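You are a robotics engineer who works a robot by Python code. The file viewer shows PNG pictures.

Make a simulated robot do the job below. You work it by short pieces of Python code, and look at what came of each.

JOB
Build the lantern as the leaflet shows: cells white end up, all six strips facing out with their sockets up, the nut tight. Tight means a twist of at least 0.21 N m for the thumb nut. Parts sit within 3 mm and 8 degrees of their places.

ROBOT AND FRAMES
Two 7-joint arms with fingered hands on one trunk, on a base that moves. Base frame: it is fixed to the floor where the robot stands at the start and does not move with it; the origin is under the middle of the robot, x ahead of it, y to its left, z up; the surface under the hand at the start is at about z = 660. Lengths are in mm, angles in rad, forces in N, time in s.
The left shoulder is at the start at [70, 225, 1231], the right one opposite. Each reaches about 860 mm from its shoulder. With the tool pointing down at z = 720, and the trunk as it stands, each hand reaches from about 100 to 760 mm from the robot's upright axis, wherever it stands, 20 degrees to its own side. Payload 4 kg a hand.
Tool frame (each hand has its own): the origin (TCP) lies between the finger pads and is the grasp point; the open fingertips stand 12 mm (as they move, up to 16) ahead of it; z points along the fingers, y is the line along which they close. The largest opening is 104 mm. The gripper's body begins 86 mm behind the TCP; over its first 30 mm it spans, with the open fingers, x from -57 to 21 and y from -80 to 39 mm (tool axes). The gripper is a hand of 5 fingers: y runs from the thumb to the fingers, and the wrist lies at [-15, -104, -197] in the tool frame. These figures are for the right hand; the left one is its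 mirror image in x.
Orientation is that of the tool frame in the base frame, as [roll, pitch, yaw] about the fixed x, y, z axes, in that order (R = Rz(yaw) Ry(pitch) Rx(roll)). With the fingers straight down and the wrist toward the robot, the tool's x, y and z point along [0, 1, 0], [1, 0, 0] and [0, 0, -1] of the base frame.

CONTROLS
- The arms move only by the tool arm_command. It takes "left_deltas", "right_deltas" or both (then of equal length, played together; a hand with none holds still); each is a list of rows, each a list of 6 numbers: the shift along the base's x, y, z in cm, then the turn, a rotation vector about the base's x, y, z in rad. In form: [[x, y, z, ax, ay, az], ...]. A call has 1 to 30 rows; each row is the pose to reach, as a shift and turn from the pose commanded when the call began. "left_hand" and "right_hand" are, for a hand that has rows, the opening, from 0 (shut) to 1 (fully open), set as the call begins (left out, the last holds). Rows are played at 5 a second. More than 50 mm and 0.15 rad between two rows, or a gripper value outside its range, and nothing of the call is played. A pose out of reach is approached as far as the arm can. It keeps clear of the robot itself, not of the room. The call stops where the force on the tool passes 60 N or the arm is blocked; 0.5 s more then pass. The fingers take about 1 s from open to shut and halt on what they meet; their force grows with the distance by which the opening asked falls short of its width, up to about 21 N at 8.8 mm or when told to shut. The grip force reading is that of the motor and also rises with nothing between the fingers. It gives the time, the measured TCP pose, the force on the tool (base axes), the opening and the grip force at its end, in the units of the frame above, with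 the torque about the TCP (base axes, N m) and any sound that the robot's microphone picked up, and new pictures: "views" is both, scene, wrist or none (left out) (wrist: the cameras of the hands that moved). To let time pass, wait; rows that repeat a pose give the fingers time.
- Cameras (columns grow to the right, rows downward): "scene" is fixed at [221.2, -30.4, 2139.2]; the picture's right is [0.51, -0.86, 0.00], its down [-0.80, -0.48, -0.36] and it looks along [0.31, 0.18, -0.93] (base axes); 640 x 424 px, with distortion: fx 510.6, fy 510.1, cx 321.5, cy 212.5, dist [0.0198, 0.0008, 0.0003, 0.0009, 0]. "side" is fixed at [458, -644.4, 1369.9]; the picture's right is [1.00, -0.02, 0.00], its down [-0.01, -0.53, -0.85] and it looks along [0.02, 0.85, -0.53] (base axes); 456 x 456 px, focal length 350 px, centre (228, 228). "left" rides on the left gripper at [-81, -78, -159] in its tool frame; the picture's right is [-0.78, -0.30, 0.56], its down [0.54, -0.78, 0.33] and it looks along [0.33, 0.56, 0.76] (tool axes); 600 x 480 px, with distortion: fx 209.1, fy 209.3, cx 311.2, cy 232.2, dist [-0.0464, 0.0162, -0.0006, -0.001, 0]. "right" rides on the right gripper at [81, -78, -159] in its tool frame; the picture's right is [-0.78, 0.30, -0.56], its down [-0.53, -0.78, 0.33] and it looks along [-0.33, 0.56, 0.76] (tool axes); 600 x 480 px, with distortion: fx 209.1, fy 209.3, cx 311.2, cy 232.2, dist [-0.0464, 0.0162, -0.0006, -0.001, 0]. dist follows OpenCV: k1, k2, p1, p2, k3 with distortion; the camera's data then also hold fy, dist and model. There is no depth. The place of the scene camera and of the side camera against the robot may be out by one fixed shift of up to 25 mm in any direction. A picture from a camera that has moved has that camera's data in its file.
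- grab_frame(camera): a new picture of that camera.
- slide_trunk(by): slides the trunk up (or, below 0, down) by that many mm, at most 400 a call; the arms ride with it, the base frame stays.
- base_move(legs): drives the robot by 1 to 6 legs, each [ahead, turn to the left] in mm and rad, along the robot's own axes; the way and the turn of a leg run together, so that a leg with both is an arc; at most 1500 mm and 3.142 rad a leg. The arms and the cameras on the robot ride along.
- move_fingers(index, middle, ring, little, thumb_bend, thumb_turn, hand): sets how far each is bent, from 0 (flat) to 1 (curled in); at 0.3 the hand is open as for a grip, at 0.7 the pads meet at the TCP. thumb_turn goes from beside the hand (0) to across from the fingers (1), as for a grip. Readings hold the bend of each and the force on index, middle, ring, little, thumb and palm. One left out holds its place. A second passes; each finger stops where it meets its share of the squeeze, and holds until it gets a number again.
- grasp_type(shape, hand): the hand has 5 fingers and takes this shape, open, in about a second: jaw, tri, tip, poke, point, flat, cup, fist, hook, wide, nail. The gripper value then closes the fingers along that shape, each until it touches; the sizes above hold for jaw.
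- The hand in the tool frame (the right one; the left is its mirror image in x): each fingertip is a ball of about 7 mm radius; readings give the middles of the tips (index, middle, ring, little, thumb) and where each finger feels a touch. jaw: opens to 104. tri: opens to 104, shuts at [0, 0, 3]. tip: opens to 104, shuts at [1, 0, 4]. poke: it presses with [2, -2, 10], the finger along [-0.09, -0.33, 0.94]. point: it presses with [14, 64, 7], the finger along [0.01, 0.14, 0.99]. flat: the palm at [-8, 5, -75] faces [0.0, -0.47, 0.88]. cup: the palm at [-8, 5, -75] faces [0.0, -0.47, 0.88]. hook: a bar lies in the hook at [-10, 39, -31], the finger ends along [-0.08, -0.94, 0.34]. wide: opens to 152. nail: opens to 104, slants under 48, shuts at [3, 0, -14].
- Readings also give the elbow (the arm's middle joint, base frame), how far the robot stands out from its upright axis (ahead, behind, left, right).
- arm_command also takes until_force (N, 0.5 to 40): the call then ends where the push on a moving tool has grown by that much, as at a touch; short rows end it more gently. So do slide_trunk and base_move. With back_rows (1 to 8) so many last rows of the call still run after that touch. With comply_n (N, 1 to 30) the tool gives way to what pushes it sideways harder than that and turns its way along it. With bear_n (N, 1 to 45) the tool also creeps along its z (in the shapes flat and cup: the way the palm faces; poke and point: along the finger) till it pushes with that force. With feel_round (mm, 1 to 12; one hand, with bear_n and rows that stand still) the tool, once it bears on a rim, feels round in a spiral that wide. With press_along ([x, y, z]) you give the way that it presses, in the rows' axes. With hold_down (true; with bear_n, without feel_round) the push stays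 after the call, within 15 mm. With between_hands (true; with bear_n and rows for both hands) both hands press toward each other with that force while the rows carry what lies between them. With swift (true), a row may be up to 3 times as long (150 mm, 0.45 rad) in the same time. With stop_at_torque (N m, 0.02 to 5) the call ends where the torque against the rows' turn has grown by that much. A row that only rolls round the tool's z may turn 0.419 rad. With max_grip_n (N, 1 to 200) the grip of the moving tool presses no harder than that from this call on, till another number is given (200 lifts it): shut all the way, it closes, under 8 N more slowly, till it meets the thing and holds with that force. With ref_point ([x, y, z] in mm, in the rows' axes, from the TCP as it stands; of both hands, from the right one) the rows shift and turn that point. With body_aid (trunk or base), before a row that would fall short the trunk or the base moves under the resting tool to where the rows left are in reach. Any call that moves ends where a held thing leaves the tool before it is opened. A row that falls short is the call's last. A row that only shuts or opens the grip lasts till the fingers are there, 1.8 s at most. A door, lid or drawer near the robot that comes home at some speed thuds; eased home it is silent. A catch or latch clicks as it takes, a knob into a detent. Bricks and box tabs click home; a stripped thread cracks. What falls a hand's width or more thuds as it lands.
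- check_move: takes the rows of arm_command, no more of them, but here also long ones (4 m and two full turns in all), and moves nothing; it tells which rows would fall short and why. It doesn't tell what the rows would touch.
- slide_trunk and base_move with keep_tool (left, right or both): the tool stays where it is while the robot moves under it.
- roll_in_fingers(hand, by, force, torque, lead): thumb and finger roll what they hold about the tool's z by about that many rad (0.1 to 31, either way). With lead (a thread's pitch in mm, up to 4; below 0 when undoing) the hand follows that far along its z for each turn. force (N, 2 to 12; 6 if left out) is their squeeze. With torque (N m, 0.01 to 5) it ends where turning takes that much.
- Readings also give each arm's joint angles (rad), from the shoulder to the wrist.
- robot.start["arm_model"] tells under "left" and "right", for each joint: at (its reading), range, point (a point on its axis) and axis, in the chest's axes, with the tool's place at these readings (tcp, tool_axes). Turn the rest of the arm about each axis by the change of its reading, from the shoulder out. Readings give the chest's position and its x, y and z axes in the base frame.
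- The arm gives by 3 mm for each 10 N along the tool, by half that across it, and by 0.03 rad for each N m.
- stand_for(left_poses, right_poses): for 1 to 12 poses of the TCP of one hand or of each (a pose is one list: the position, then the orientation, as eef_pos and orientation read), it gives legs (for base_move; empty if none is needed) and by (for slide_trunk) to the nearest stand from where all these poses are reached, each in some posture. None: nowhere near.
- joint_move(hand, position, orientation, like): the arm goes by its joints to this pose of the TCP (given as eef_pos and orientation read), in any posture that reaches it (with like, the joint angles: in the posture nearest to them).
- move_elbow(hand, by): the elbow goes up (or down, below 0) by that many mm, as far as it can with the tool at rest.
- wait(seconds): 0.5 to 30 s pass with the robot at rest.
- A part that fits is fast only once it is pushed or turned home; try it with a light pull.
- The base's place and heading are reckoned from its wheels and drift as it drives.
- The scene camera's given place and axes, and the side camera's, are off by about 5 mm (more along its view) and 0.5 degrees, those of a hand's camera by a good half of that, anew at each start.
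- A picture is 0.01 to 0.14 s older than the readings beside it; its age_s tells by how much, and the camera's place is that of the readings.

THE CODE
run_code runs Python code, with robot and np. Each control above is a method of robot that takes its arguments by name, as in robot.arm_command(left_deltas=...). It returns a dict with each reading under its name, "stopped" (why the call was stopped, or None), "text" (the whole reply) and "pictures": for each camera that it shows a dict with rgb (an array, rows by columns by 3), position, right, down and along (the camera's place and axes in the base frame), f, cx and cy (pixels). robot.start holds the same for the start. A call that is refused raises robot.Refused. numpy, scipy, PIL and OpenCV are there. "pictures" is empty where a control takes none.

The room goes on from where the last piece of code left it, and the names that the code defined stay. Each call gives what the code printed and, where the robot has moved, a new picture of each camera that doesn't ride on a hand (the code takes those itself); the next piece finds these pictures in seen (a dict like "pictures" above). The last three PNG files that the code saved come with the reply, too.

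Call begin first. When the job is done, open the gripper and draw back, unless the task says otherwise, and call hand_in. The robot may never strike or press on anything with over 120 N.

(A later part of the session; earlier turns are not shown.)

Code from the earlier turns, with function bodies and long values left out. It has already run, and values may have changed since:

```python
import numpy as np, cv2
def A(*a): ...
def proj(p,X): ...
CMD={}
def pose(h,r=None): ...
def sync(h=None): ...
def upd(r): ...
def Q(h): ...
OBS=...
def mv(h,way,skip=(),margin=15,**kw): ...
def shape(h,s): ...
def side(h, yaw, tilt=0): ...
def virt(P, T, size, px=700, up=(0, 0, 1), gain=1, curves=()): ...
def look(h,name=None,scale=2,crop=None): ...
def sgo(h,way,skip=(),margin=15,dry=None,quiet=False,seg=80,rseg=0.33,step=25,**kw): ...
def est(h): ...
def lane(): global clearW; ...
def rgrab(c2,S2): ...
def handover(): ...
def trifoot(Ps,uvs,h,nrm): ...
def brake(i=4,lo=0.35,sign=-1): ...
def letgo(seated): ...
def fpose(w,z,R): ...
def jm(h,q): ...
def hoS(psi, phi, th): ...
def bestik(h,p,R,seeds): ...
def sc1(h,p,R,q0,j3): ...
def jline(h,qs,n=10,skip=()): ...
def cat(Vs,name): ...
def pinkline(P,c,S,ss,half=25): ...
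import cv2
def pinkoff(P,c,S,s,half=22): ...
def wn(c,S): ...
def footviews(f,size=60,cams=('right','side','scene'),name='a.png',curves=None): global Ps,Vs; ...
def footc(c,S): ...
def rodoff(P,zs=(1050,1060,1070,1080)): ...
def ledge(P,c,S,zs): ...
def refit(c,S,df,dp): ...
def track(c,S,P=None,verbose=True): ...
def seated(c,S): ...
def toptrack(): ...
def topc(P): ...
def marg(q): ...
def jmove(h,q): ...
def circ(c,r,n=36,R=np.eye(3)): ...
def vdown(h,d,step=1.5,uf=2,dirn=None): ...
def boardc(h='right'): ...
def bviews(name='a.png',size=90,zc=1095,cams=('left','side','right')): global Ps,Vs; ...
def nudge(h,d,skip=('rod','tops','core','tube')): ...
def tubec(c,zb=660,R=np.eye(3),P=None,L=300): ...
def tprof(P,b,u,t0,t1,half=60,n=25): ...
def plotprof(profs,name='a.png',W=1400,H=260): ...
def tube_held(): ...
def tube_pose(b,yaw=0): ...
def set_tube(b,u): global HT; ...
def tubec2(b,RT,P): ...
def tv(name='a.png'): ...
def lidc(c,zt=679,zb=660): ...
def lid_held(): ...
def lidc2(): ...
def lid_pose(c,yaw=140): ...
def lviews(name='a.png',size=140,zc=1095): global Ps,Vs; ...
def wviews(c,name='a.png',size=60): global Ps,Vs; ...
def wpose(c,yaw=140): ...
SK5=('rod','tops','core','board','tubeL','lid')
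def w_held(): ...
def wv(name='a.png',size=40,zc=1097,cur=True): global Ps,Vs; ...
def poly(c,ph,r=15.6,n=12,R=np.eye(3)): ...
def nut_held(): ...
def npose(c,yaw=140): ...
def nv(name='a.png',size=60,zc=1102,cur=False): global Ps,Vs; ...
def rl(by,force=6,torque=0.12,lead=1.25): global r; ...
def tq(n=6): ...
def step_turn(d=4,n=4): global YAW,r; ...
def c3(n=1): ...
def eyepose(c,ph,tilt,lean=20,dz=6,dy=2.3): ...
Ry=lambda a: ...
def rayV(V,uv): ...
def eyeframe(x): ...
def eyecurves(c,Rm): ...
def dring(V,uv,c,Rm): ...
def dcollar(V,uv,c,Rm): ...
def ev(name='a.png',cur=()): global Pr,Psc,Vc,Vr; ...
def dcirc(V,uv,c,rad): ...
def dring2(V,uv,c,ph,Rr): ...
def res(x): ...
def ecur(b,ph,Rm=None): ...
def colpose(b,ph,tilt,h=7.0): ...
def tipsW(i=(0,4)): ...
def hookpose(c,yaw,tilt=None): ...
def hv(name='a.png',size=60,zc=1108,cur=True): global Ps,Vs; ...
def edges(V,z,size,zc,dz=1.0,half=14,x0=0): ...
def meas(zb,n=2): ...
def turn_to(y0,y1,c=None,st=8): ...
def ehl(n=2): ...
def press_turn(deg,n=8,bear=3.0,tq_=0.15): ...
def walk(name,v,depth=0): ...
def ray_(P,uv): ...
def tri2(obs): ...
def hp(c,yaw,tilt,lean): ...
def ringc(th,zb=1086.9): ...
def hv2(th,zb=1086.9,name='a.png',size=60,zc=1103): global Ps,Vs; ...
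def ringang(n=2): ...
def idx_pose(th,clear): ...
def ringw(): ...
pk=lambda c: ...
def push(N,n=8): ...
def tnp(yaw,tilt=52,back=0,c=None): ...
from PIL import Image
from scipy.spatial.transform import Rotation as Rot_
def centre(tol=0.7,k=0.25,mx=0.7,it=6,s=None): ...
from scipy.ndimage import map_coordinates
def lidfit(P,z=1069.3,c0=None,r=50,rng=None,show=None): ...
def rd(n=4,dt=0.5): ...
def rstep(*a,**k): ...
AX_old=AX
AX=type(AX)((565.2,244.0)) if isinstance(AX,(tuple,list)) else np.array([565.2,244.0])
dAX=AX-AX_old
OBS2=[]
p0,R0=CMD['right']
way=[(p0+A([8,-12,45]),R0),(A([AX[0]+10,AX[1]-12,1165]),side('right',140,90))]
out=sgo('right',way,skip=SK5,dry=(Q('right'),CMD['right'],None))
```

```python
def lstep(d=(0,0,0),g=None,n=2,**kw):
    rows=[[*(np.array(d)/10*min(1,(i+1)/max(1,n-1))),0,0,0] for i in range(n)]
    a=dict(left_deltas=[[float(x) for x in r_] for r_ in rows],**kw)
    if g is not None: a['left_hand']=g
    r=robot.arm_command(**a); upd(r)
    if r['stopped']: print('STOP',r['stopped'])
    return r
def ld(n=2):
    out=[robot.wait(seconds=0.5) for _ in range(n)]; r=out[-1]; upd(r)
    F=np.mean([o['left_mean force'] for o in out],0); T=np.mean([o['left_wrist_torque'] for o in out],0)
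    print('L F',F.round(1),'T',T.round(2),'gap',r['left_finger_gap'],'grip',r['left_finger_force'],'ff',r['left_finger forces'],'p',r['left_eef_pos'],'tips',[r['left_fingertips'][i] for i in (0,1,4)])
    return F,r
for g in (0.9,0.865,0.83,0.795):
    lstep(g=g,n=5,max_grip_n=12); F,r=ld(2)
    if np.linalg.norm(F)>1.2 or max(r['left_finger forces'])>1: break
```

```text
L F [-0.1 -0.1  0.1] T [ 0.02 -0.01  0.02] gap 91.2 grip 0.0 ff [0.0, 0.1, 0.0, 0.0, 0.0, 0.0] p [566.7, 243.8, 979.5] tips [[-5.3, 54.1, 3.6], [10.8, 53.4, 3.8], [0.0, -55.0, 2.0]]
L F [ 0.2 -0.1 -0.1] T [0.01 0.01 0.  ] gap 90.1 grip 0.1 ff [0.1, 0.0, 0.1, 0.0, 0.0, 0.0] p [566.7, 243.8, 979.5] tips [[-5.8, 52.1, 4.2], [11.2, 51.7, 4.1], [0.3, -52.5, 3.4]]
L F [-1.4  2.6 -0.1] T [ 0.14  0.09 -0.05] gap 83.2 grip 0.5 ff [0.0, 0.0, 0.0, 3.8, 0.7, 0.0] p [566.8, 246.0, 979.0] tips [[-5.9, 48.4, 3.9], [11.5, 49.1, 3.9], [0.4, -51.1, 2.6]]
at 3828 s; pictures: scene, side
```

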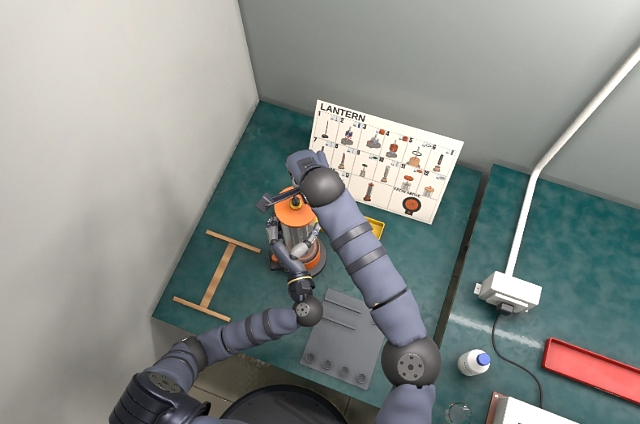

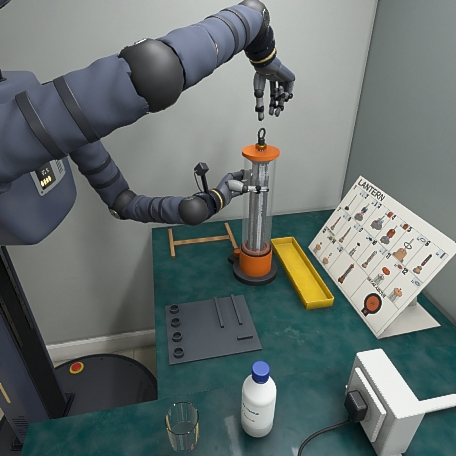

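```python
lstep((-3.0,0.8,0),n=3); F,r=ld(2)
lstep(g=0.795,n=5); F,r=ld(2)
```

```text
L F [ 0.  -0.  -0.2] T [-0.01  0.01 -0.  ] gap 87.9 grip 0.0 ff [0.0, 0.0, 0.0, 0.1, 0.2, 0.1] p [565.1, 246.2, 980.7] tips [[-6.3, 51.5, 4.4], [10.6, 50.0, 2.8], [0.2, -51.1, 3.0]]
L F [ 0.8 -1.1  0.3] T [0.02 0.01 0.03] gap 84.0 grip 3.1 ff [0.0, 0.3, 0.1, 0.1, 1.4, 0.0] p [565.0, 246.3, 980.6] tips [[-5.8, 48.0, 4.5], [10.9, 46.3, 3.8], [0.0, -50.3, 3.1]]
at 3833 s; pictures: scene, side
```

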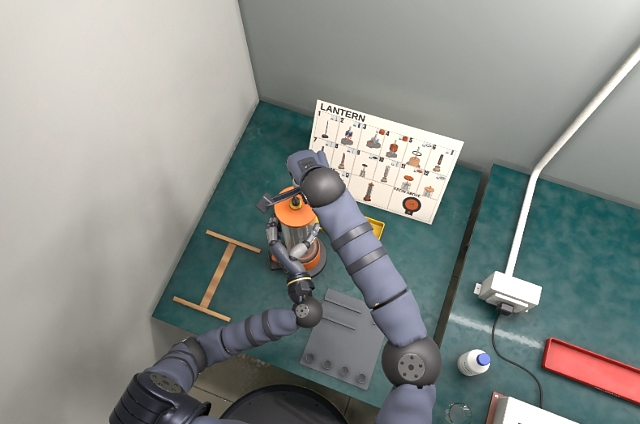

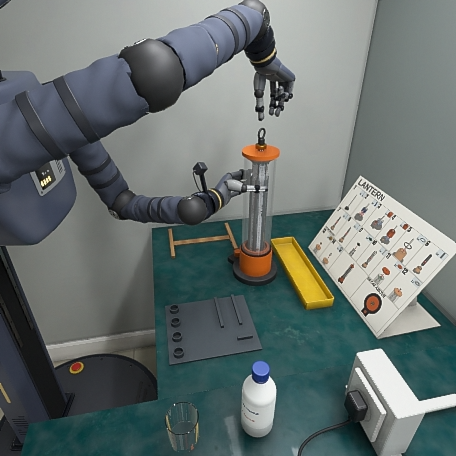

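```python
lstep((0,-0.6,0),n=2)
lstep(g=0.76,n=6); F,r=ld(2)
F,r=ld(2)
```

```text
L F [-0.4  1.   0.2] T [ 0.02  0.02 -0.08] gap 80.9 grip 4.5 ff [2.3, 1.7, 0.8, 0.6, 4.3, 0.0] p [563.7, 245.0, 979.5] tips [[-6.1, 46.9, 3.7], [10.8, 46.9, 4.2], [-0.6, -49.1, 3.5]]
L F [-0.1  0.4  0.4] T [ 0.02  0.03 -0.08] gap 80.8 grip 4.8 ff [2.1, 1.5, 0.7, 0.5, 4.4, 0.0] p [563.7, 245.1, 979.5] tips [[-6.1, 46.9, 3.7], [10.8, 46.9, 4.2], [-0.6, -49.1, 3.5]]
at 3837 s; pictures: scene, side
```

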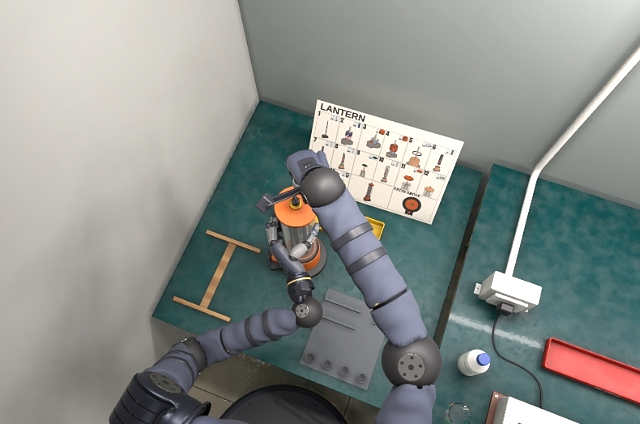

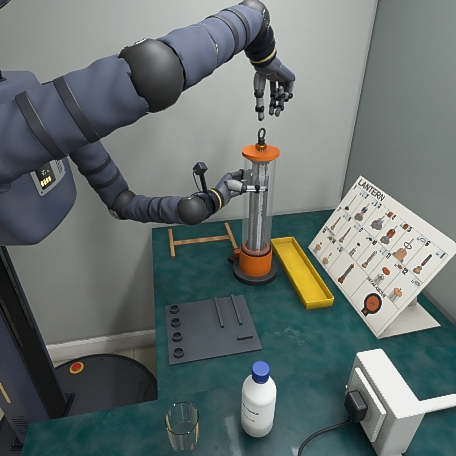

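```python
lstep(g=0.725,n=6); F,r=ld(2)
sync('left'); sync('right')
rstep(g=0.5,n=4)
mv('right',[(A([AX[0],AX[1],1150]),side('right',142,90))],skip=SK5)
Pr=look('right'); Pl=look('left')
c_,n_,sd_=lidfit(Pr,c0=AX,rng=0.3); print(c_,n_,sd_, est('right')[0], pose('right')[0])
cur=[circ(A([*c_,1069.3]),50),circ(A([*c_,1084.9]),15),circ(A([*c_,1075]),15)]
cat([virt(Pr,A([*c_,1100]),150,px=600,curves=cur),virt(Pl,A([*c_,1100]),150,px=600,curves=cur)],'a.png')
```

```text
L F [-0.1  0.   0.4] T [ 0.06  0.02 -0.1 ] gap 81.0 grip 12.2 ff [5.6, 3.3, 1.8, 0.5, 11.1, 0.0] p [563.6, 245.0, 979.6] tips [[-5.5, 46.3, 4.0], [10.7, 46.3, 4.1], [-0.6, -49.1, 3.5]]
R t=3842 p [565.4, 243.6, 1149.9] F [0.3, 0.3, 0.6] T [0.0, -0.01, 0.01] gap 50.6 grip 0.1 ff [0.0, 0.1, 0.0, 0.1, 0.1, 0.0]  
[564.906 243.129] 26 0.33896605596891755 [ 565.834  243.201 1149.783] [ 565.4  243.6 1149.9]
at 3842 s; pictures: scene, side, a.png
```

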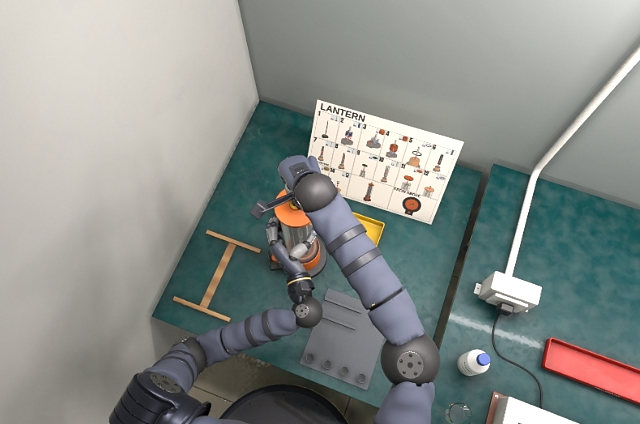

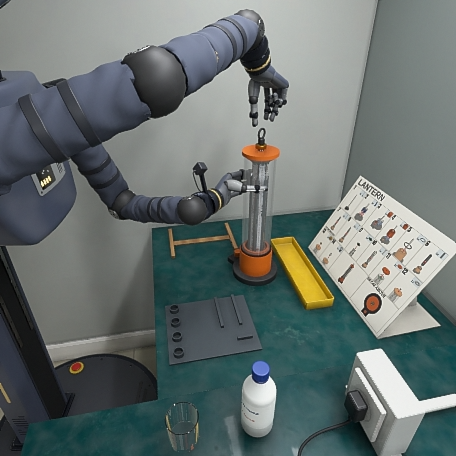

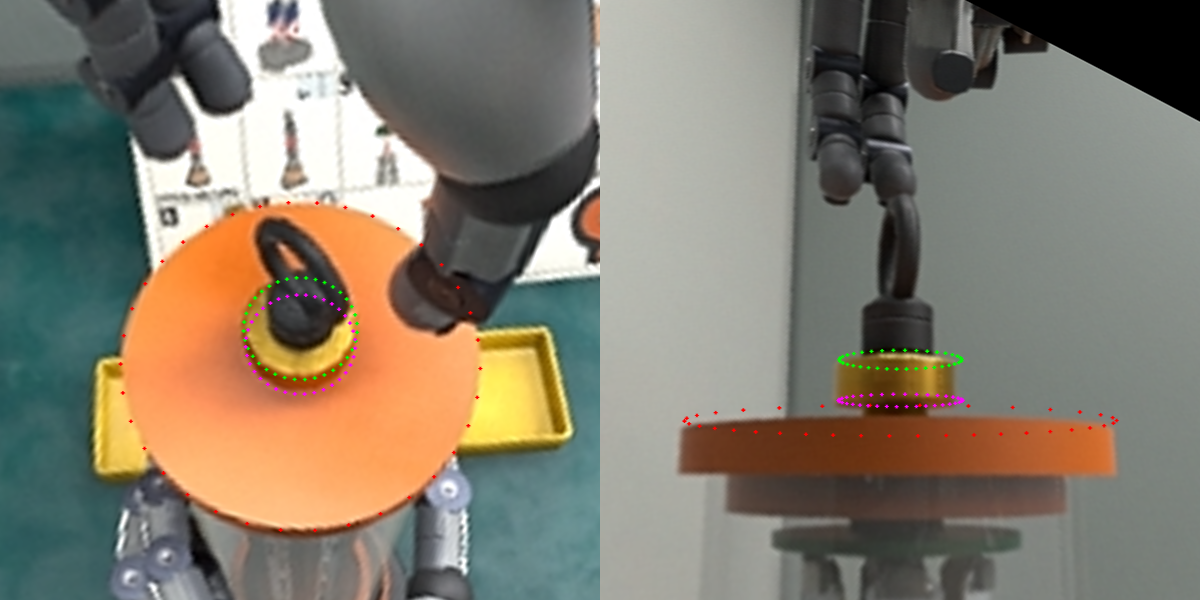

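```python
precise_=None
mv('right',[(A([564.4,242.9,1135]),side('right',142,90))],skip=SK5)
r=rstep((0,0,-20),n=9,until_force=1.5); s=rd(1)
if not r['stopped']:
    r=rstep((0,0,-18),n=9,until_force=1.5); s=rd(1)
Pr=look('right'); Pl=look('left'); Ps=look('side')
cat([virt(P,A([*AX,1110]),130,px=600,gain=1.2) for P in (Pr,Pl,Ps)],'a.png')
print(ringw())
```

```text
R t=3842 p [563.4, 242.1, 1134.6] F [0.3, 0.9, 0.4] T [-0.04, -0.02, 0.0] gap 50.6 grip 0.0 ff [0.0, 0.0, 0.0, 0.0, 0.1, 0.1]  
F [-0.1  0.2  0.5] Tax [0.008 0.008 0.001] ff [0. 0.] grip 0.0 gap 50.6 tips z [1110.5 1111.1] mid [ 561.1  244.5 1110.8] dist 67.8 line 58.6 | FL [-1.   0.1  0. ] ffL [5.7, 3.2, 1.3, 2.1, 11.8, 0.0]
F [0.3 0.3 0.2] Tax [0.039 0.01  0.011] ff [0.  0.1] grip 0.0 gap 50.6 tips z [1092.6 1093.2] mid [ 560.3  243.8 1092.9] dist 67.8 line 58.6 | FL [-1.2  1.1  0. ] ffL [5.4, 2.9, 1.0, 4.6, 12.3, 0.0]
Traceback (most recent call last):
  File "code678", line 8, in <module>
    print(ringw())
          ~~~~~^^
  File "code647", line 6, in ringw
    l,r_=idx.min(),idx.max(); w=(r_-l)/20
         ~~~~~~~^^
ValueError: zero-size array to reduction operation minimum which has no identity
at 3847 s; pictures: scene, side, a.png
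```

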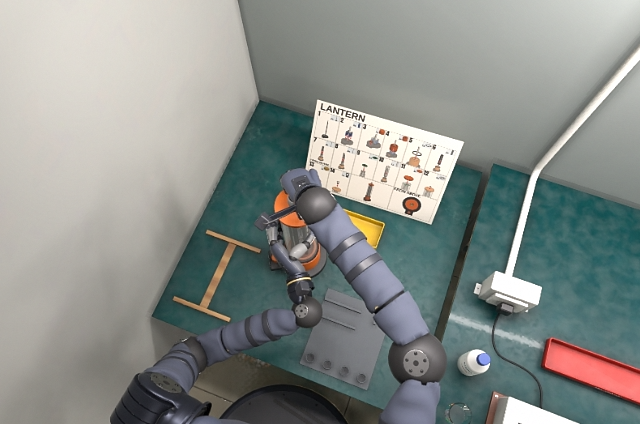

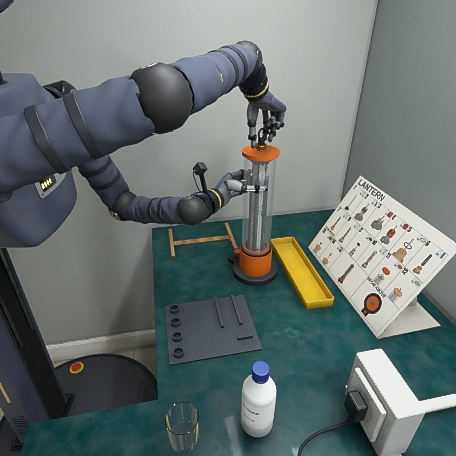

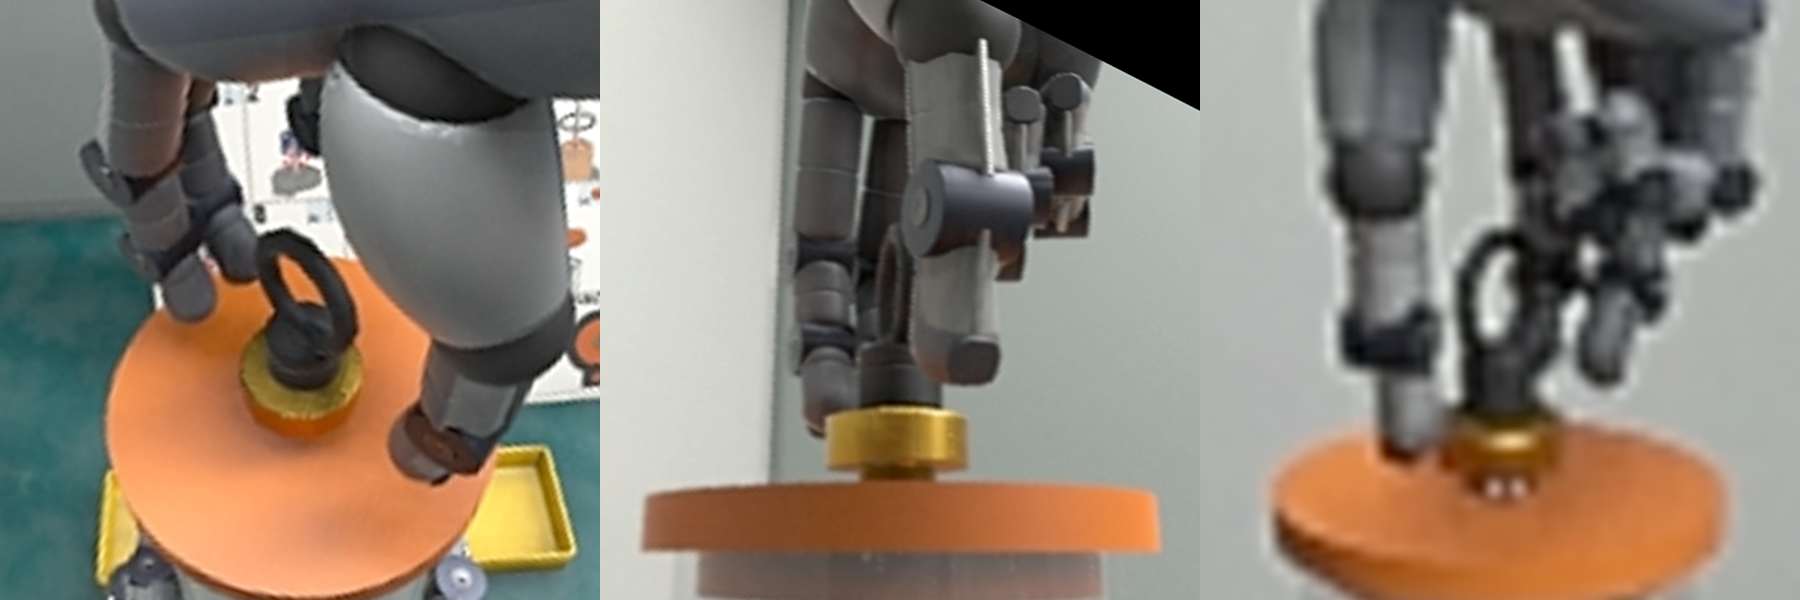

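```python
AXN=np.array([564.9,243.3])
def rd3(n=2):
    out=[robot.wait(seconds=0.5) for _ in range(n)]; r=out[-1]; upd(r)
    m=lambda k:np.mean([o[k] for o in out],0)
    F=m('right_mean force');T=m('right_wrist_torque');FL=m('left_mean force');TL=m('left_wrist_torque')
    p=np.array(r['right_eef_pos']); Rm=Rot_.from_euler('xyz',r['right_orientation']).as_matrix()
    tips=np.array(r['right_fingertips'])[[0,1,4]]@Rm.T+p
    C=np.array([*AXN,1080.])
    Ta=T+np.cross((p-C)/1000,F); TLa=TL+np.cross((np.array(r['left_eef_pos'])-C)/1000,FL)
    d=tips[:,:2]-AXN
    print(f"F {F.round(1)} Tz {Ta[2]:.3f} ff {m('right_finger forces')[[0,1,4]].round(1)} grip {r['right_finger_force']} gap {r['right_finger_gap']} z {tips[:,2].round(1)} r {np.linalg.norm(d,axis=1).round(1)} az {np.degrees(np.arctan2(d[:,1],d[:,0])).round(0)} yaw {np.degrees(np.arctan2(Rm[1,0],Rm[0,0])):.1f} | FL {FL.round(1)} TLz {TLa[2]:.3f} thL {r['left_finger forces'][4]}")
    return dict(F=F,T=Ta,p=p,R=Rm,tips=tips,ff=m('right_finger forces'),r=r,FL=FL,TL=TLa)
s=rd3(1)
d=np.array([564.4,242.7])-s['p'][:2]
r=rstep((d[0],d[1],-12.5),n=8,until_force=1.5); s=rd3(1)
for g in (0.36,0.29,0.25):
    rstep(g=g,n=5,max_grip_n=200); s=rd3(1)
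    if np.linalg.norm(s['F'])>2 or s['ff'].max()>1.5: break
```

```text
F [ 0.1 -0.2  0.2] Tz 0.021 ff [0. 0. 0.] grip 0.1 gap 50.6 z [1092.5 1092.5 1093.2] r [32.3 32.4 36. ] az [  66.   36. -128.] yaw 141.9 | FL [-0.7  1.3  0. ] TLz -0.041 thL 12.4
F [-0.1  0.2 -0.2] Tz 0.040 ff [0.  0.  0.1] grip 0.1 gap 50.6 z [1079.3 1079.2 1079.9] r [34.7 35.  33.4] az [  64.   36. -127.] yaw 141.9 | FL [-0.5  0.5  0.7] TLz -0.040 thL 11.1
F [-0.4  0.3  0. ] Tz -0.020 ff [0. 0. 0.] grip 0.0 gap 37.0 z [1079.2 1079.1 1080.1] r [27.3 28.6 26.8] az [  68.   31. -127.] yaw 141.9 | FL [0.  0.4 0.1] TLz -0.051 thL 11.1
F [-0.2 -0.6  0.1] Tz -0.020 ff [0.  0.  0.1] grip 0.1 gap 28.7 z [1079.3 1079.2 1080.3] r [23.6 24.7 22.3] az [  72.   29. -127.] yaw 141.9 | FL [-0.4 -0.1 -0.2] TLz -0.019 thL 11.0
F [-0.4 -0.5 -0. ] Tz -0.000 ff [0.2 0.1 0.1] grip 0.0 gap 25.1 z [1079.8 1078.8 1080. ] r [22.1 22.  22.2] az [  72.   26. -127.] yaw 141.9 | FL [-0.6  0.4  0. ] TLz -0.060 thL 11.1
at 3856 s; pictures: scene, side
```

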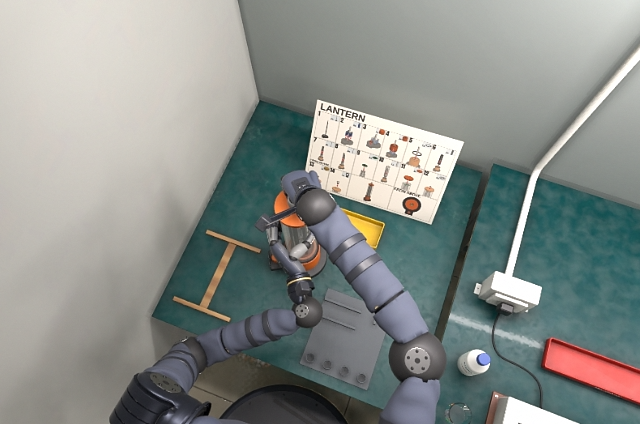

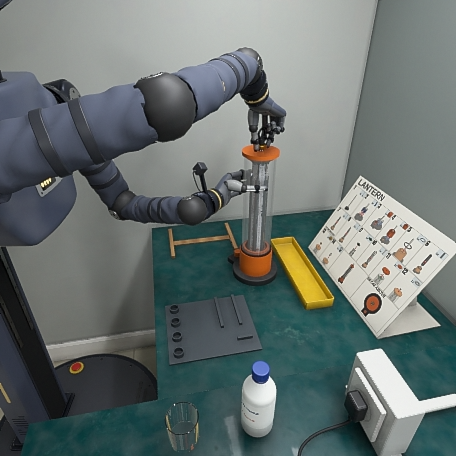

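```python
s=rd3(10)
for g in (0.215,0.18):
    rstep(g=g,n=6); s=rd3(2)
    if np.linalg.norm(s['F'])>4: break
Pr=look('right'); Pl=look('left')
cat([virt(P,A([*AX,1090]),90,px=600,gain=1.3) for P in (Pr,Pl)],'a.png')
```

```text
F [-0.2 -0.2  0. ] Tz 0.005 ff [0. 0. 0.] grip 0.1 gap 25.1 z [1079.8 1078.8 1080. ] r [21.9 22.  22.1] az [  74.   26. -128.] yaw 141.9 | FL [-0.9  0.5  0.2] TLz -0.057 thL 12.1
F [-0.4 -1.2  0.2] Tz 0.005 ff [0. 0. 0.] grip 7.5 gap 25.2 z [1079.4 1078.9 1080.8] r [21.8 21.5 21.2] az [  75.   26. -128.] yaw 141.9 | FL [-1.   1.2  0.2] TLz -0.040 thL 11.1
F [ 0.9 -0.6  0.1] Tz 0.034 ff [0. 0. 0.] grip 11.9 gap 23.4 z [1079.1 1079.  1079.8] r [21.6 21.9 20.3] az [  74.   29. -126.] yaw 141.9 | FL [-1.1  0.8 -0.1] TLz -0.019 thL 11.3
at 3867 s; pictures: scene, side, a.png
```

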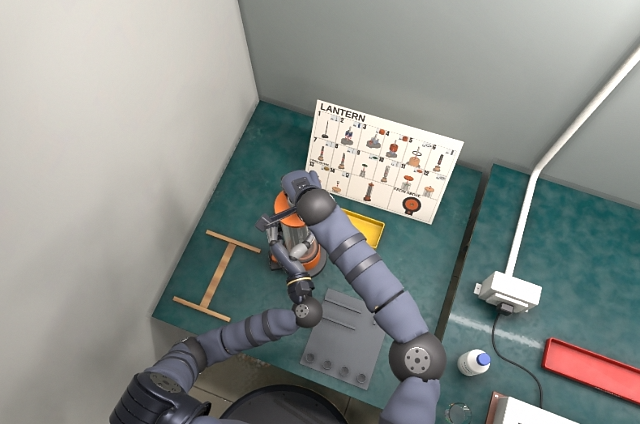

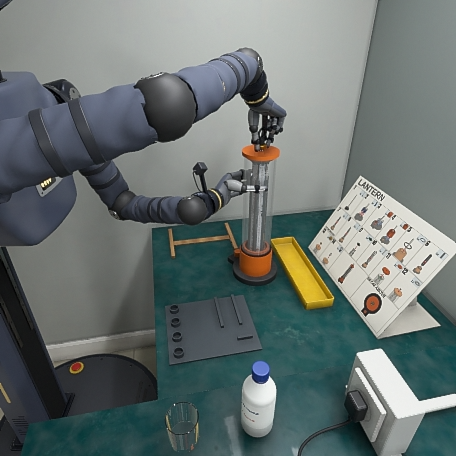

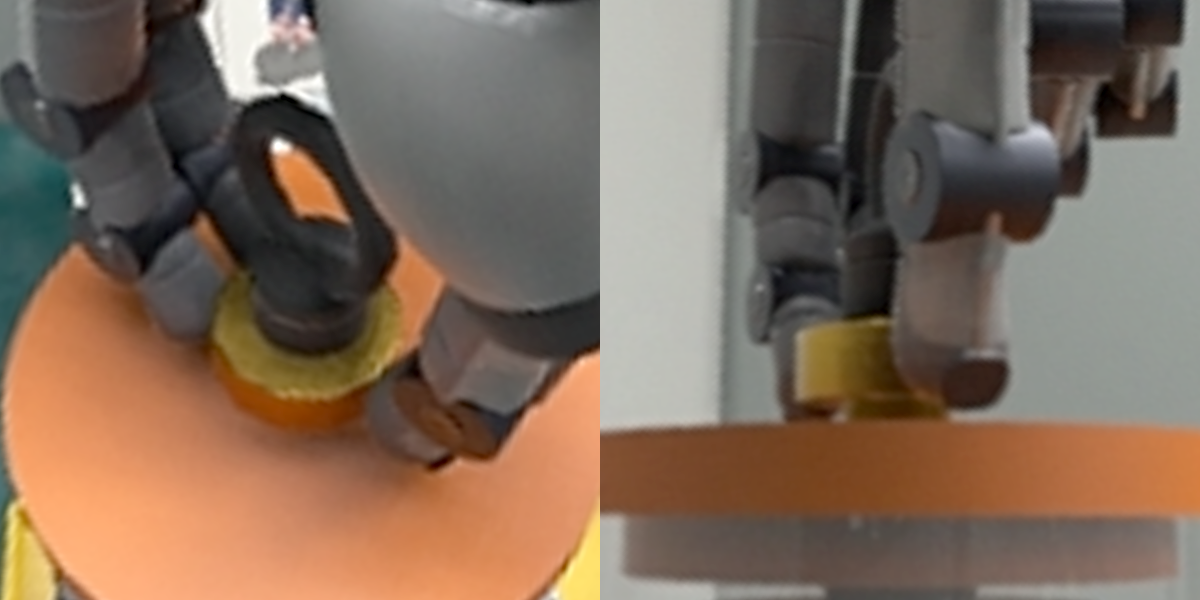

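```python
rstep(g=0.148,n=6); s=rd3(2)
Pbase=look('right')
def tstep(s,deg=-2,n=3):
    ref=np.array([*AXN,1080.])-s['p']
    f=s['F']; d=np.r_[np.clip(f[:2]*0.1,-0.3,0.3),0]
    rstep(d,yaw=deg,n=n,ref=ref)
    return rd3(3)
for i in range(4):
    s=tstep(s)
    if s['T'][2]>0.27 or s['tips'][:,2].max()>1083.5 or np.linalg.norm(s['F'])>6: break
```

```text
F [ 2.2 -0.6  0.1] Tz 0.039 ff [0.  0.  0.1] grip 14.3 gap 21.2 z [1079.2 1078.6 1079.7] r [21.7 21.  20.3] az [  75.   22. -115.] yaw 142.0 | FL [-1.4  1.2  0.4] TLz -0.069 thL 11.0
F [ 3.1 -0.3  0.1] Tz 0.068 ff [0. 0. 0.] grip 12.7 gap 20.8 z [1080.8 1080.8 1080.7] r [20.9 21.1 18.9] az [  72.   22. -113.] yaw 139.9 | FL [-1.5  1.   1.5] TLz -0.065 thL 11.0
F [2.7 0.4 1.4] Tz 0.073 ff [0.  0.  0.1] grip 12.4 gap 20.6 z [1080.  1080.  1080.2] r [20.4 21.2 20.5] az [  68.   16. -111.] yaw 138.1 | FL [-1.3  0.9  1.5] TLz -0.109 thL 11.3
F [ 3.8 -0.1  0.4] Tz 0.077 ff [0. 0. 0.] grip 12.8 gap 20.6 z [1079.7 1079.  1082. ] r [20.4 21.2 20.1] az [  65.   14. -111.] yaw 136.0 | FL [-1.7  1.   1.3] TLz -0.108 thL 11.2
F [ 3.4 -0.1  0.2] Tz 0.080 ff [0. 0. 0.] grip 11.5 gap 20.4 z [1079.9 1079.1 1081.6] r [21.7 22.  18.5] az [  62.   15. -111.] yaw 134.1 | FL [-1.4  0.8  0.8] TLz -0.098 thL 11.1
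at 3880 s; pictures: scene, side
```

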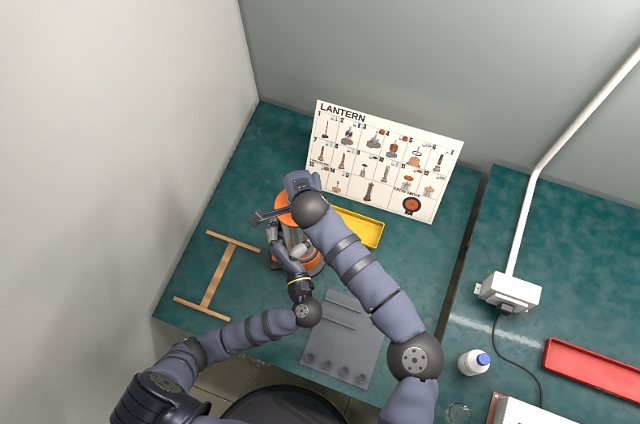

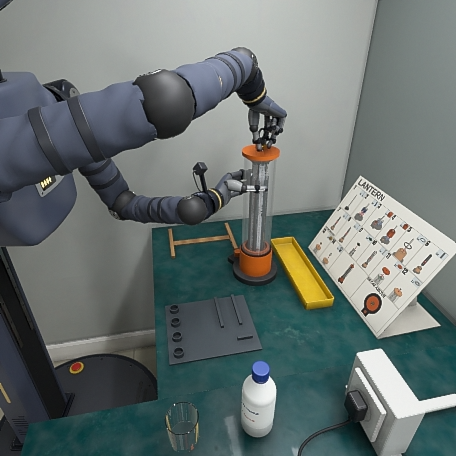

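```python
Pr=look('right'); Pl=look('left')
print(s['r']['right_fingertips'],s['r']['right_bend'])
def topv(P,z=1084.9,half=26,px=600,gain=1.3):
    u=np.linspace(-half,half,px); X,Y=np.meshgrid(u,-u)
    W=np.c_[AXN[0]+X.ravel(),AXN[1]+Y.ravel(),np.full(X.size,z)]
    uv=proj(P,W)[:,:2].reshape(px,px,2).astype(np.float32)
    return (cv2.remap(P['rgb'],uv[...,0],uv[...,1],cv2.INTER_CUBIC).astype(float)*gain).clip(0,255).astype(np.uint8)
Image.fromarray(np.hstack([topv(Pbase),topv(Pr),virt(Pl,A([*AX,1090]),90,px=600,gain=1.3)['rgb']])).save('a.png')
```

```text
[[8.8, 18.6, 3.5], [-8.7, 17.2, 4.2], [-24.8, -4.7, -64.9], [-38.8, -5.0, -70.0], [-5.8, -18.8, 1.8]] [0.6, 0.62, 1.0, 1.0, 0.62, 1.0]
at 3880 s; pictures: a.png
```

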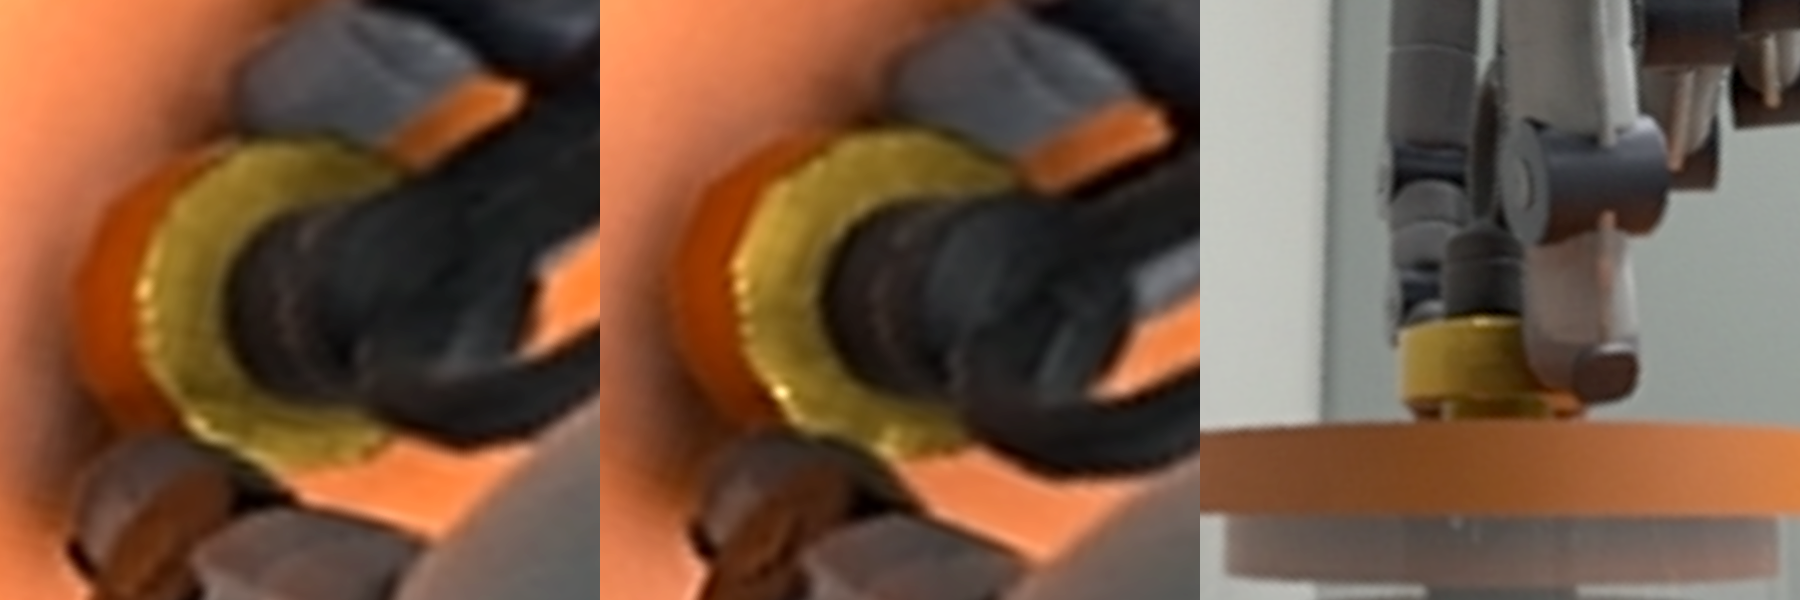

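```python
rstep(g=0.32,n=6); s=rd3(1)
d=np.array([564.4,242.7])-s['p'][:2]
rstep((d[0],d[1],0),yaw=8,n=3); s=rd3(1)
rstep(g=0.225,n=6); s=rd3(2)
print(s['r']['left_bend'],s['r']['left_finger forces'])
r=robot.move_fingers(hand='left',ring=0.25,little=0.2); upd(r)
s=rd3(2); print(s['r']['left_bend'],s['r']['left_finger forces'])
```

```text
F [-0.2 -0.2  0.2] Tz -0.021 ff [0.  0.1 0. ] grip 0.0 gap 31.9 z [1079.1 1079.2 1080.3] r [26.6 27.5 23.1] az [  59.   24. -131.] yaw 133.9 | FL [-0.8  1.   0.5] TLz -0.020 thL 11.0
F [-0.   0.4  0.3] Tz -0.001 ff [0. 0. 0.] grip 0.0 gap 31.9 z [1078.3 1078.5 1079.6] r [24.4 23.6 26.2] az [  75.   35. -130.] yaw 141.7 | FL [0.  0.4 0.5] TLz -0.021 thL 11.3
F [0.4 0.5 0.3] Tz 0.024 ff [0. 0. 0.] grip 4.4 gap 25.5 z [1078.3 1078.2 1080. ] r [21.6 21.4 21.5] az [  80.   32. -130.] yaw 142.1 | FL [-0.6  0.3 -0.2] TLz -0.044 thL 11.1
[0.4, 0.4, 0.4, 0.43, 0.39, 0.99] [6.4, 3.1, 1.6, 0.3, 11.1, 0.0]
F [ 0.6 -0.5  0.7] Tz -0.038 ff [0.5 0.6 0.8] grip 0.0 gap 22.9 z [1080.8 1081.3 1081.4] r [19.9 18.3 21.3] az [  77.   24. -129.] yaw 142.1 | FL [-0.1 -0.8  0.3] TLz -0.029 thL 10.8
[0.39, 0.4, 0.29, 0.39, 0.39, 0.99] [6.1, 3.7, 0.1, 0.0, 10.8, 0.1]
at 3889 s; pictures: scene, side
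```

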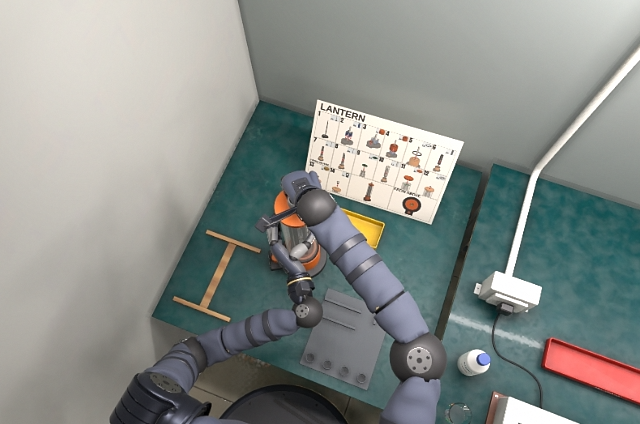

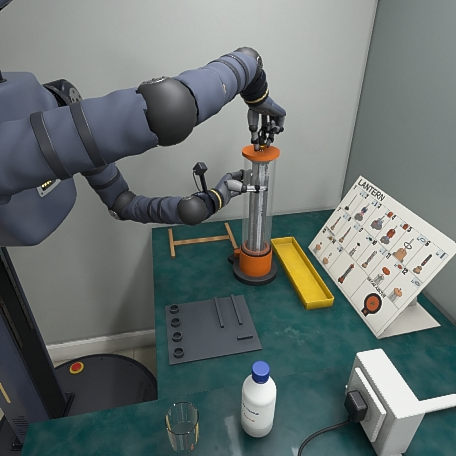

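```python
rstep((0,0,-1.0),n=2); s=rd3(1)
for g in (0.19,0.155):
    rstep(g=g,n=6); s=rd3(2)
    if s['ff'][4]<0.5 or np.linalg.norm(s['F'])>5: break
print(s['r']['right_fingertips'],s['r']['left_finger forces'])
```

```text
F [0.2 0.3 0.9] Tz 0.020 ff [0.5 0.4 0.7] grip 0.1 gap 22.5 z [1078.4 1079.1 1079.2] r [20.1 19.1 20.5] az [  78.   24. -129.] yaw 142.1 | FL [-0.2 -1.3  0.4] TLz -0.068 thL 10.9
F [ 0.2 -0.4  0. ] Tz 0.011 ff [2.5 2.6 5.2] grip 6.5 gap 23.8 z [1078.2 1077.9 1079.3] r [19.1 19.9 19.4] az [  77.   24. -129.] yaw 142.1 | FL [-0.3 -1.   0.2] TLz -0.034 thL 10.8
F [-0.1 -0.9  0.2] Tz -0.010 ff [ 5.   4.9 10. ] grip 12.1 gap 23.1 z [1077.8 1078.6 1079.5] r [18.5 18.7 18.1] az [  80.   24. -125.] yaw 142.2 | FL [-0.4 -1.1  0.2] TLz -0.028 thL 10.8
[[8.9, 17.4, 4.2], [-8.7, 17.5, 3.4], [-24.9, -3.4, -65.6], [-37.0, -6.1, -70.9], [-0.7, -17.0, 2.5]] [6.2, 3.7, 0.0, 0.0, 10.8, 0.0]
at 3896 s; pictures: scene, side
```

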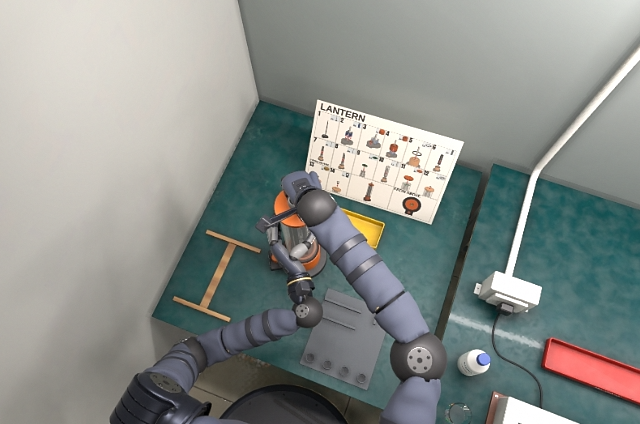

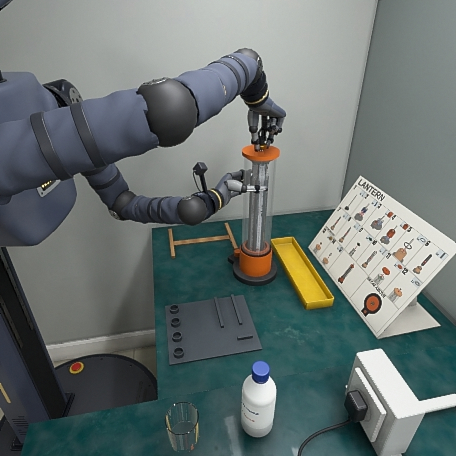

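```python
rstep((0,-0.15,0.8),n=2); rstep(g=0.12,n=6); s=rd3(2)
Pbase=look('right'); Plbase=look('left')
if s['ff'][4]>5:
  for i in range(4):
    s=tstep(s)
    if s['T'][2]>0.2 or s['tips'][:,2].max()>1083.5 or np.linalg.norm(s['F'])>6 or s['ff'][4]<3: break
print(s['r']['right_fingertips'],s['r']['left_finger forces'])
```

```text
F [ 0.9 -2.2  0.1] Tz 0.042 ff [ 8.2  7.9 17.3] grip 19.8 gap 20.7 z [1079.1 1079.6 1078.8] r [19.3 19.6 17.6] az [  78.   27. -125.] yaw 142.2 | FL [-1.  -0.5  0.5] TLz -0.024 thL 10.5
F [ 0.8 -2.1  0.1] Tz 0.079 ff [ 8.5  8.6 18.2] grip 19.4 gap 20.6 z [1078.8 1079.6 1079.2] r [17.9 19.3 18.7] az [  80.   25. -128.] yaw 140.1 | FL [-0.7 -0.5  0.4] TLz -0.016 thL 10.5
F [-0.2 -1.2  0. ] Tz 0.049 ff [ 8.2  8.9 16.2] grip 18.7 gap 20.3 z [1079.2 1079.9 1079.8] r [18.1 18.5 17.8] az [  81.   25. -145.] yaw 138.0 | FL [-0.7 -0.6  0.4] TLz -0.009 thL 10.7
F [-2.2  1.4 -0.2] Tz 0.049 ff [ 8.3  9.6 17. ] grip 19.7 gap 20.4 z [1079.3 1079.8 1080. ] r [17.9 18.9 18.3] az [  80.   22. -144.] yaw 136.0 | FL [ 0.  -2.   0.2] TLz -0.054 thL 11.4
F [-2.4  2.3  0.1] Tz 0.007 ff [ 7.9 10.1 17.1] grip 20.5 gap 20.8 z [1080.4 1080.1 1080.6] r [20.  19.6 17.9] az [  76.   21. -142.] yaw 134.1 | FL [-0.1 -2.   0.3] TLz -0.021 thL 11.4
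[[9.4, 17.9, 2.8], [-8.9, 19.1, 2.9], [-24.9, -3.4, -65.6], [-38.4, -6.4, -71.3], [0.5, -16.8, 2.7]] [6.0, 3.5, 0.0, 0.0, 11.4, 0.0]
at 3908 s; pictures: scene, side
```

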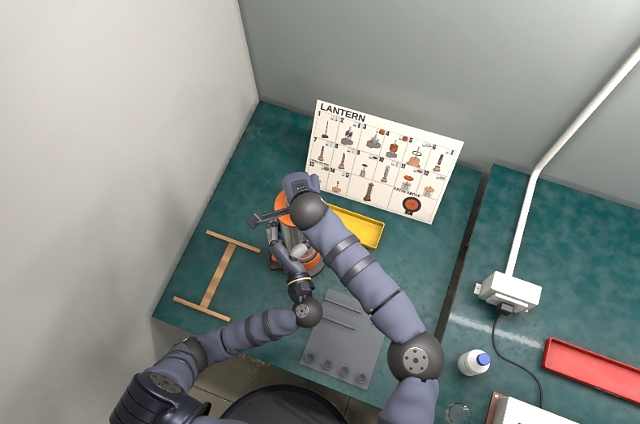

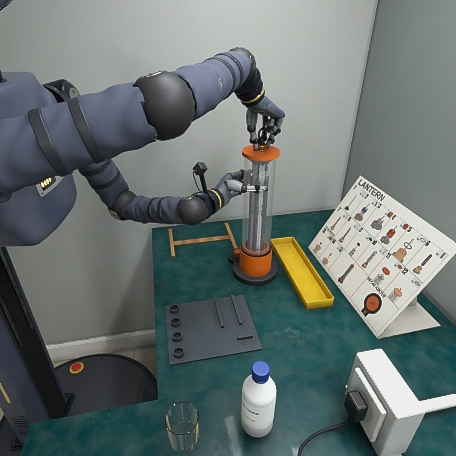

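```python
Pr=look('right'); Pl=look('left')
Image.fromarray(np.vstack([np.hstack([topv(Pbase,half=22),topv(Pr,half=22)]),np.hstack([virt(Plbase,A([*AX,1082]),50,px=600,gain=1.5)['rgb'],virt(Pl,A([*AX,1082]),50,px=600,gain=1.5)['rgb']])])).save('a.png')
```

```text
at 3908 s; pictures: a.png
```

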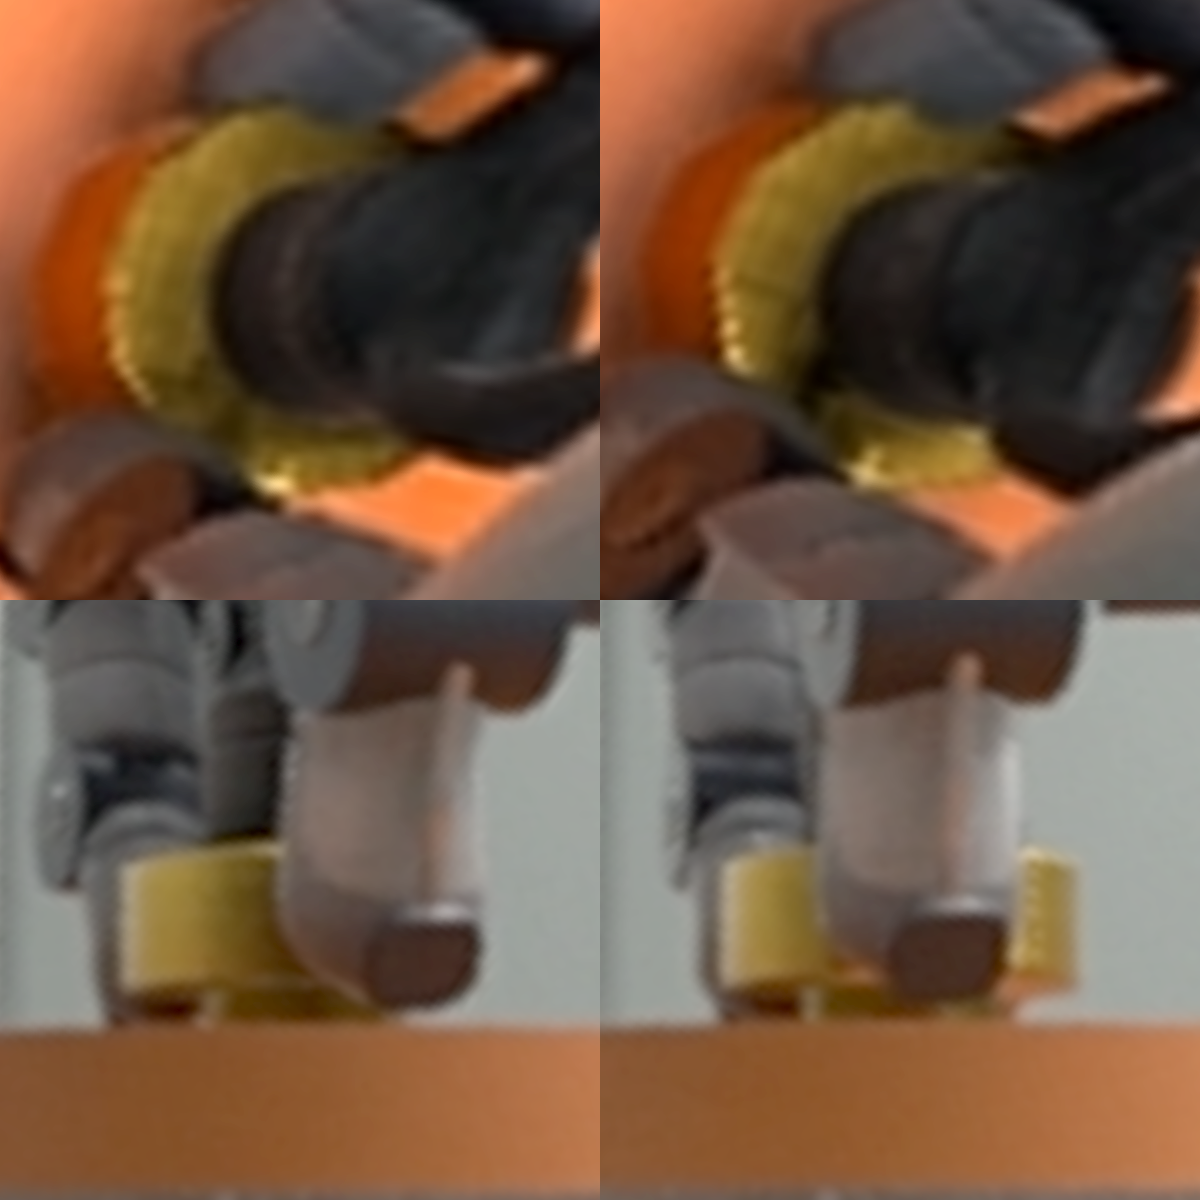

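```python
def nutphase(P,a0=110,a1=205,z=1084.9,c=None,ret=False):
    c=AXN if c is None else c
    im=P['rgb'].astype(float); o=(im[...,1]-im[...,2])/(im[...,0]+10)
    an=np.arange(a0,a1,1.5); rr=np.arange(11,19,0.05); R_=[]
    for a in np.radians(an):
        X=np.c_[c[0]+rr*np.cos(a),c[1]+rr*np.sin(a),np.full(len(rr),z)]
        uv=proj(P,X)[:,:2]; v=map_coordinates(im[...,1]-0.6*im[...,2],[uv[:,1],uv[:,0]],order=3)
        g=-np.gradient(cv2.GaussianBlur(v[:,None],(0,0),6)[:,0]); g=np.clip(g-0.3*g.max(),0,None)
        R_.append((g*rr).sum()/g.sum())
    R_=np.array(R_); t=np.radians(an)
    M=np.c_[np.ones_like(t),np.cos(t),np.sin(t),np.cos(12*t),np.sin(12*t)]
    x,*_=np.linalg.lstsq(M,R_,rcond=None)
    ph=np.degrees(np.arctan2(x[4],x[3]))/12%30
    if ret: return an,R_-M[:,:3]@x[:3]
    return round(ph,1),round(np.hypot(x[3],x[4]),3),round(np.std(R_-M@x),3)
print(nutphase(Pbase,115,205),nutphase(Pr,112,195))
for i in range(3): print(nutphase(look('right'),112,195))
im=np.full((400,1000,3),255,np.uint8)
for P,col,(a0,a1) in ((Pbase,(255,0,0),(115,205)),(Pr,(0,0,255),(112,195))):
    an,R_=nutphase(P,a0,a1,ret=True)
    cv2.polylines(im,[np.c_[(an-105)*9,200-R_*250].astype(np.int32)],False,col,2)
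Image.fromarray(im).save('a.png')
```

```text
(np.float64(23.0), np.float64(0.148), np.float64(0.122)) (np.float64(18.1), np.float64(0.192), np.float64(0.111))
(np.float64(18.5), np.float64(0.179), np.float64(0.11))
(np.float64(17.9), np.float64(0.204), np.float64(0.11))
(np.float64(17.7), np.float64(0.186), np.float64(0.113))
at 3908 s; pictures: a.png
```

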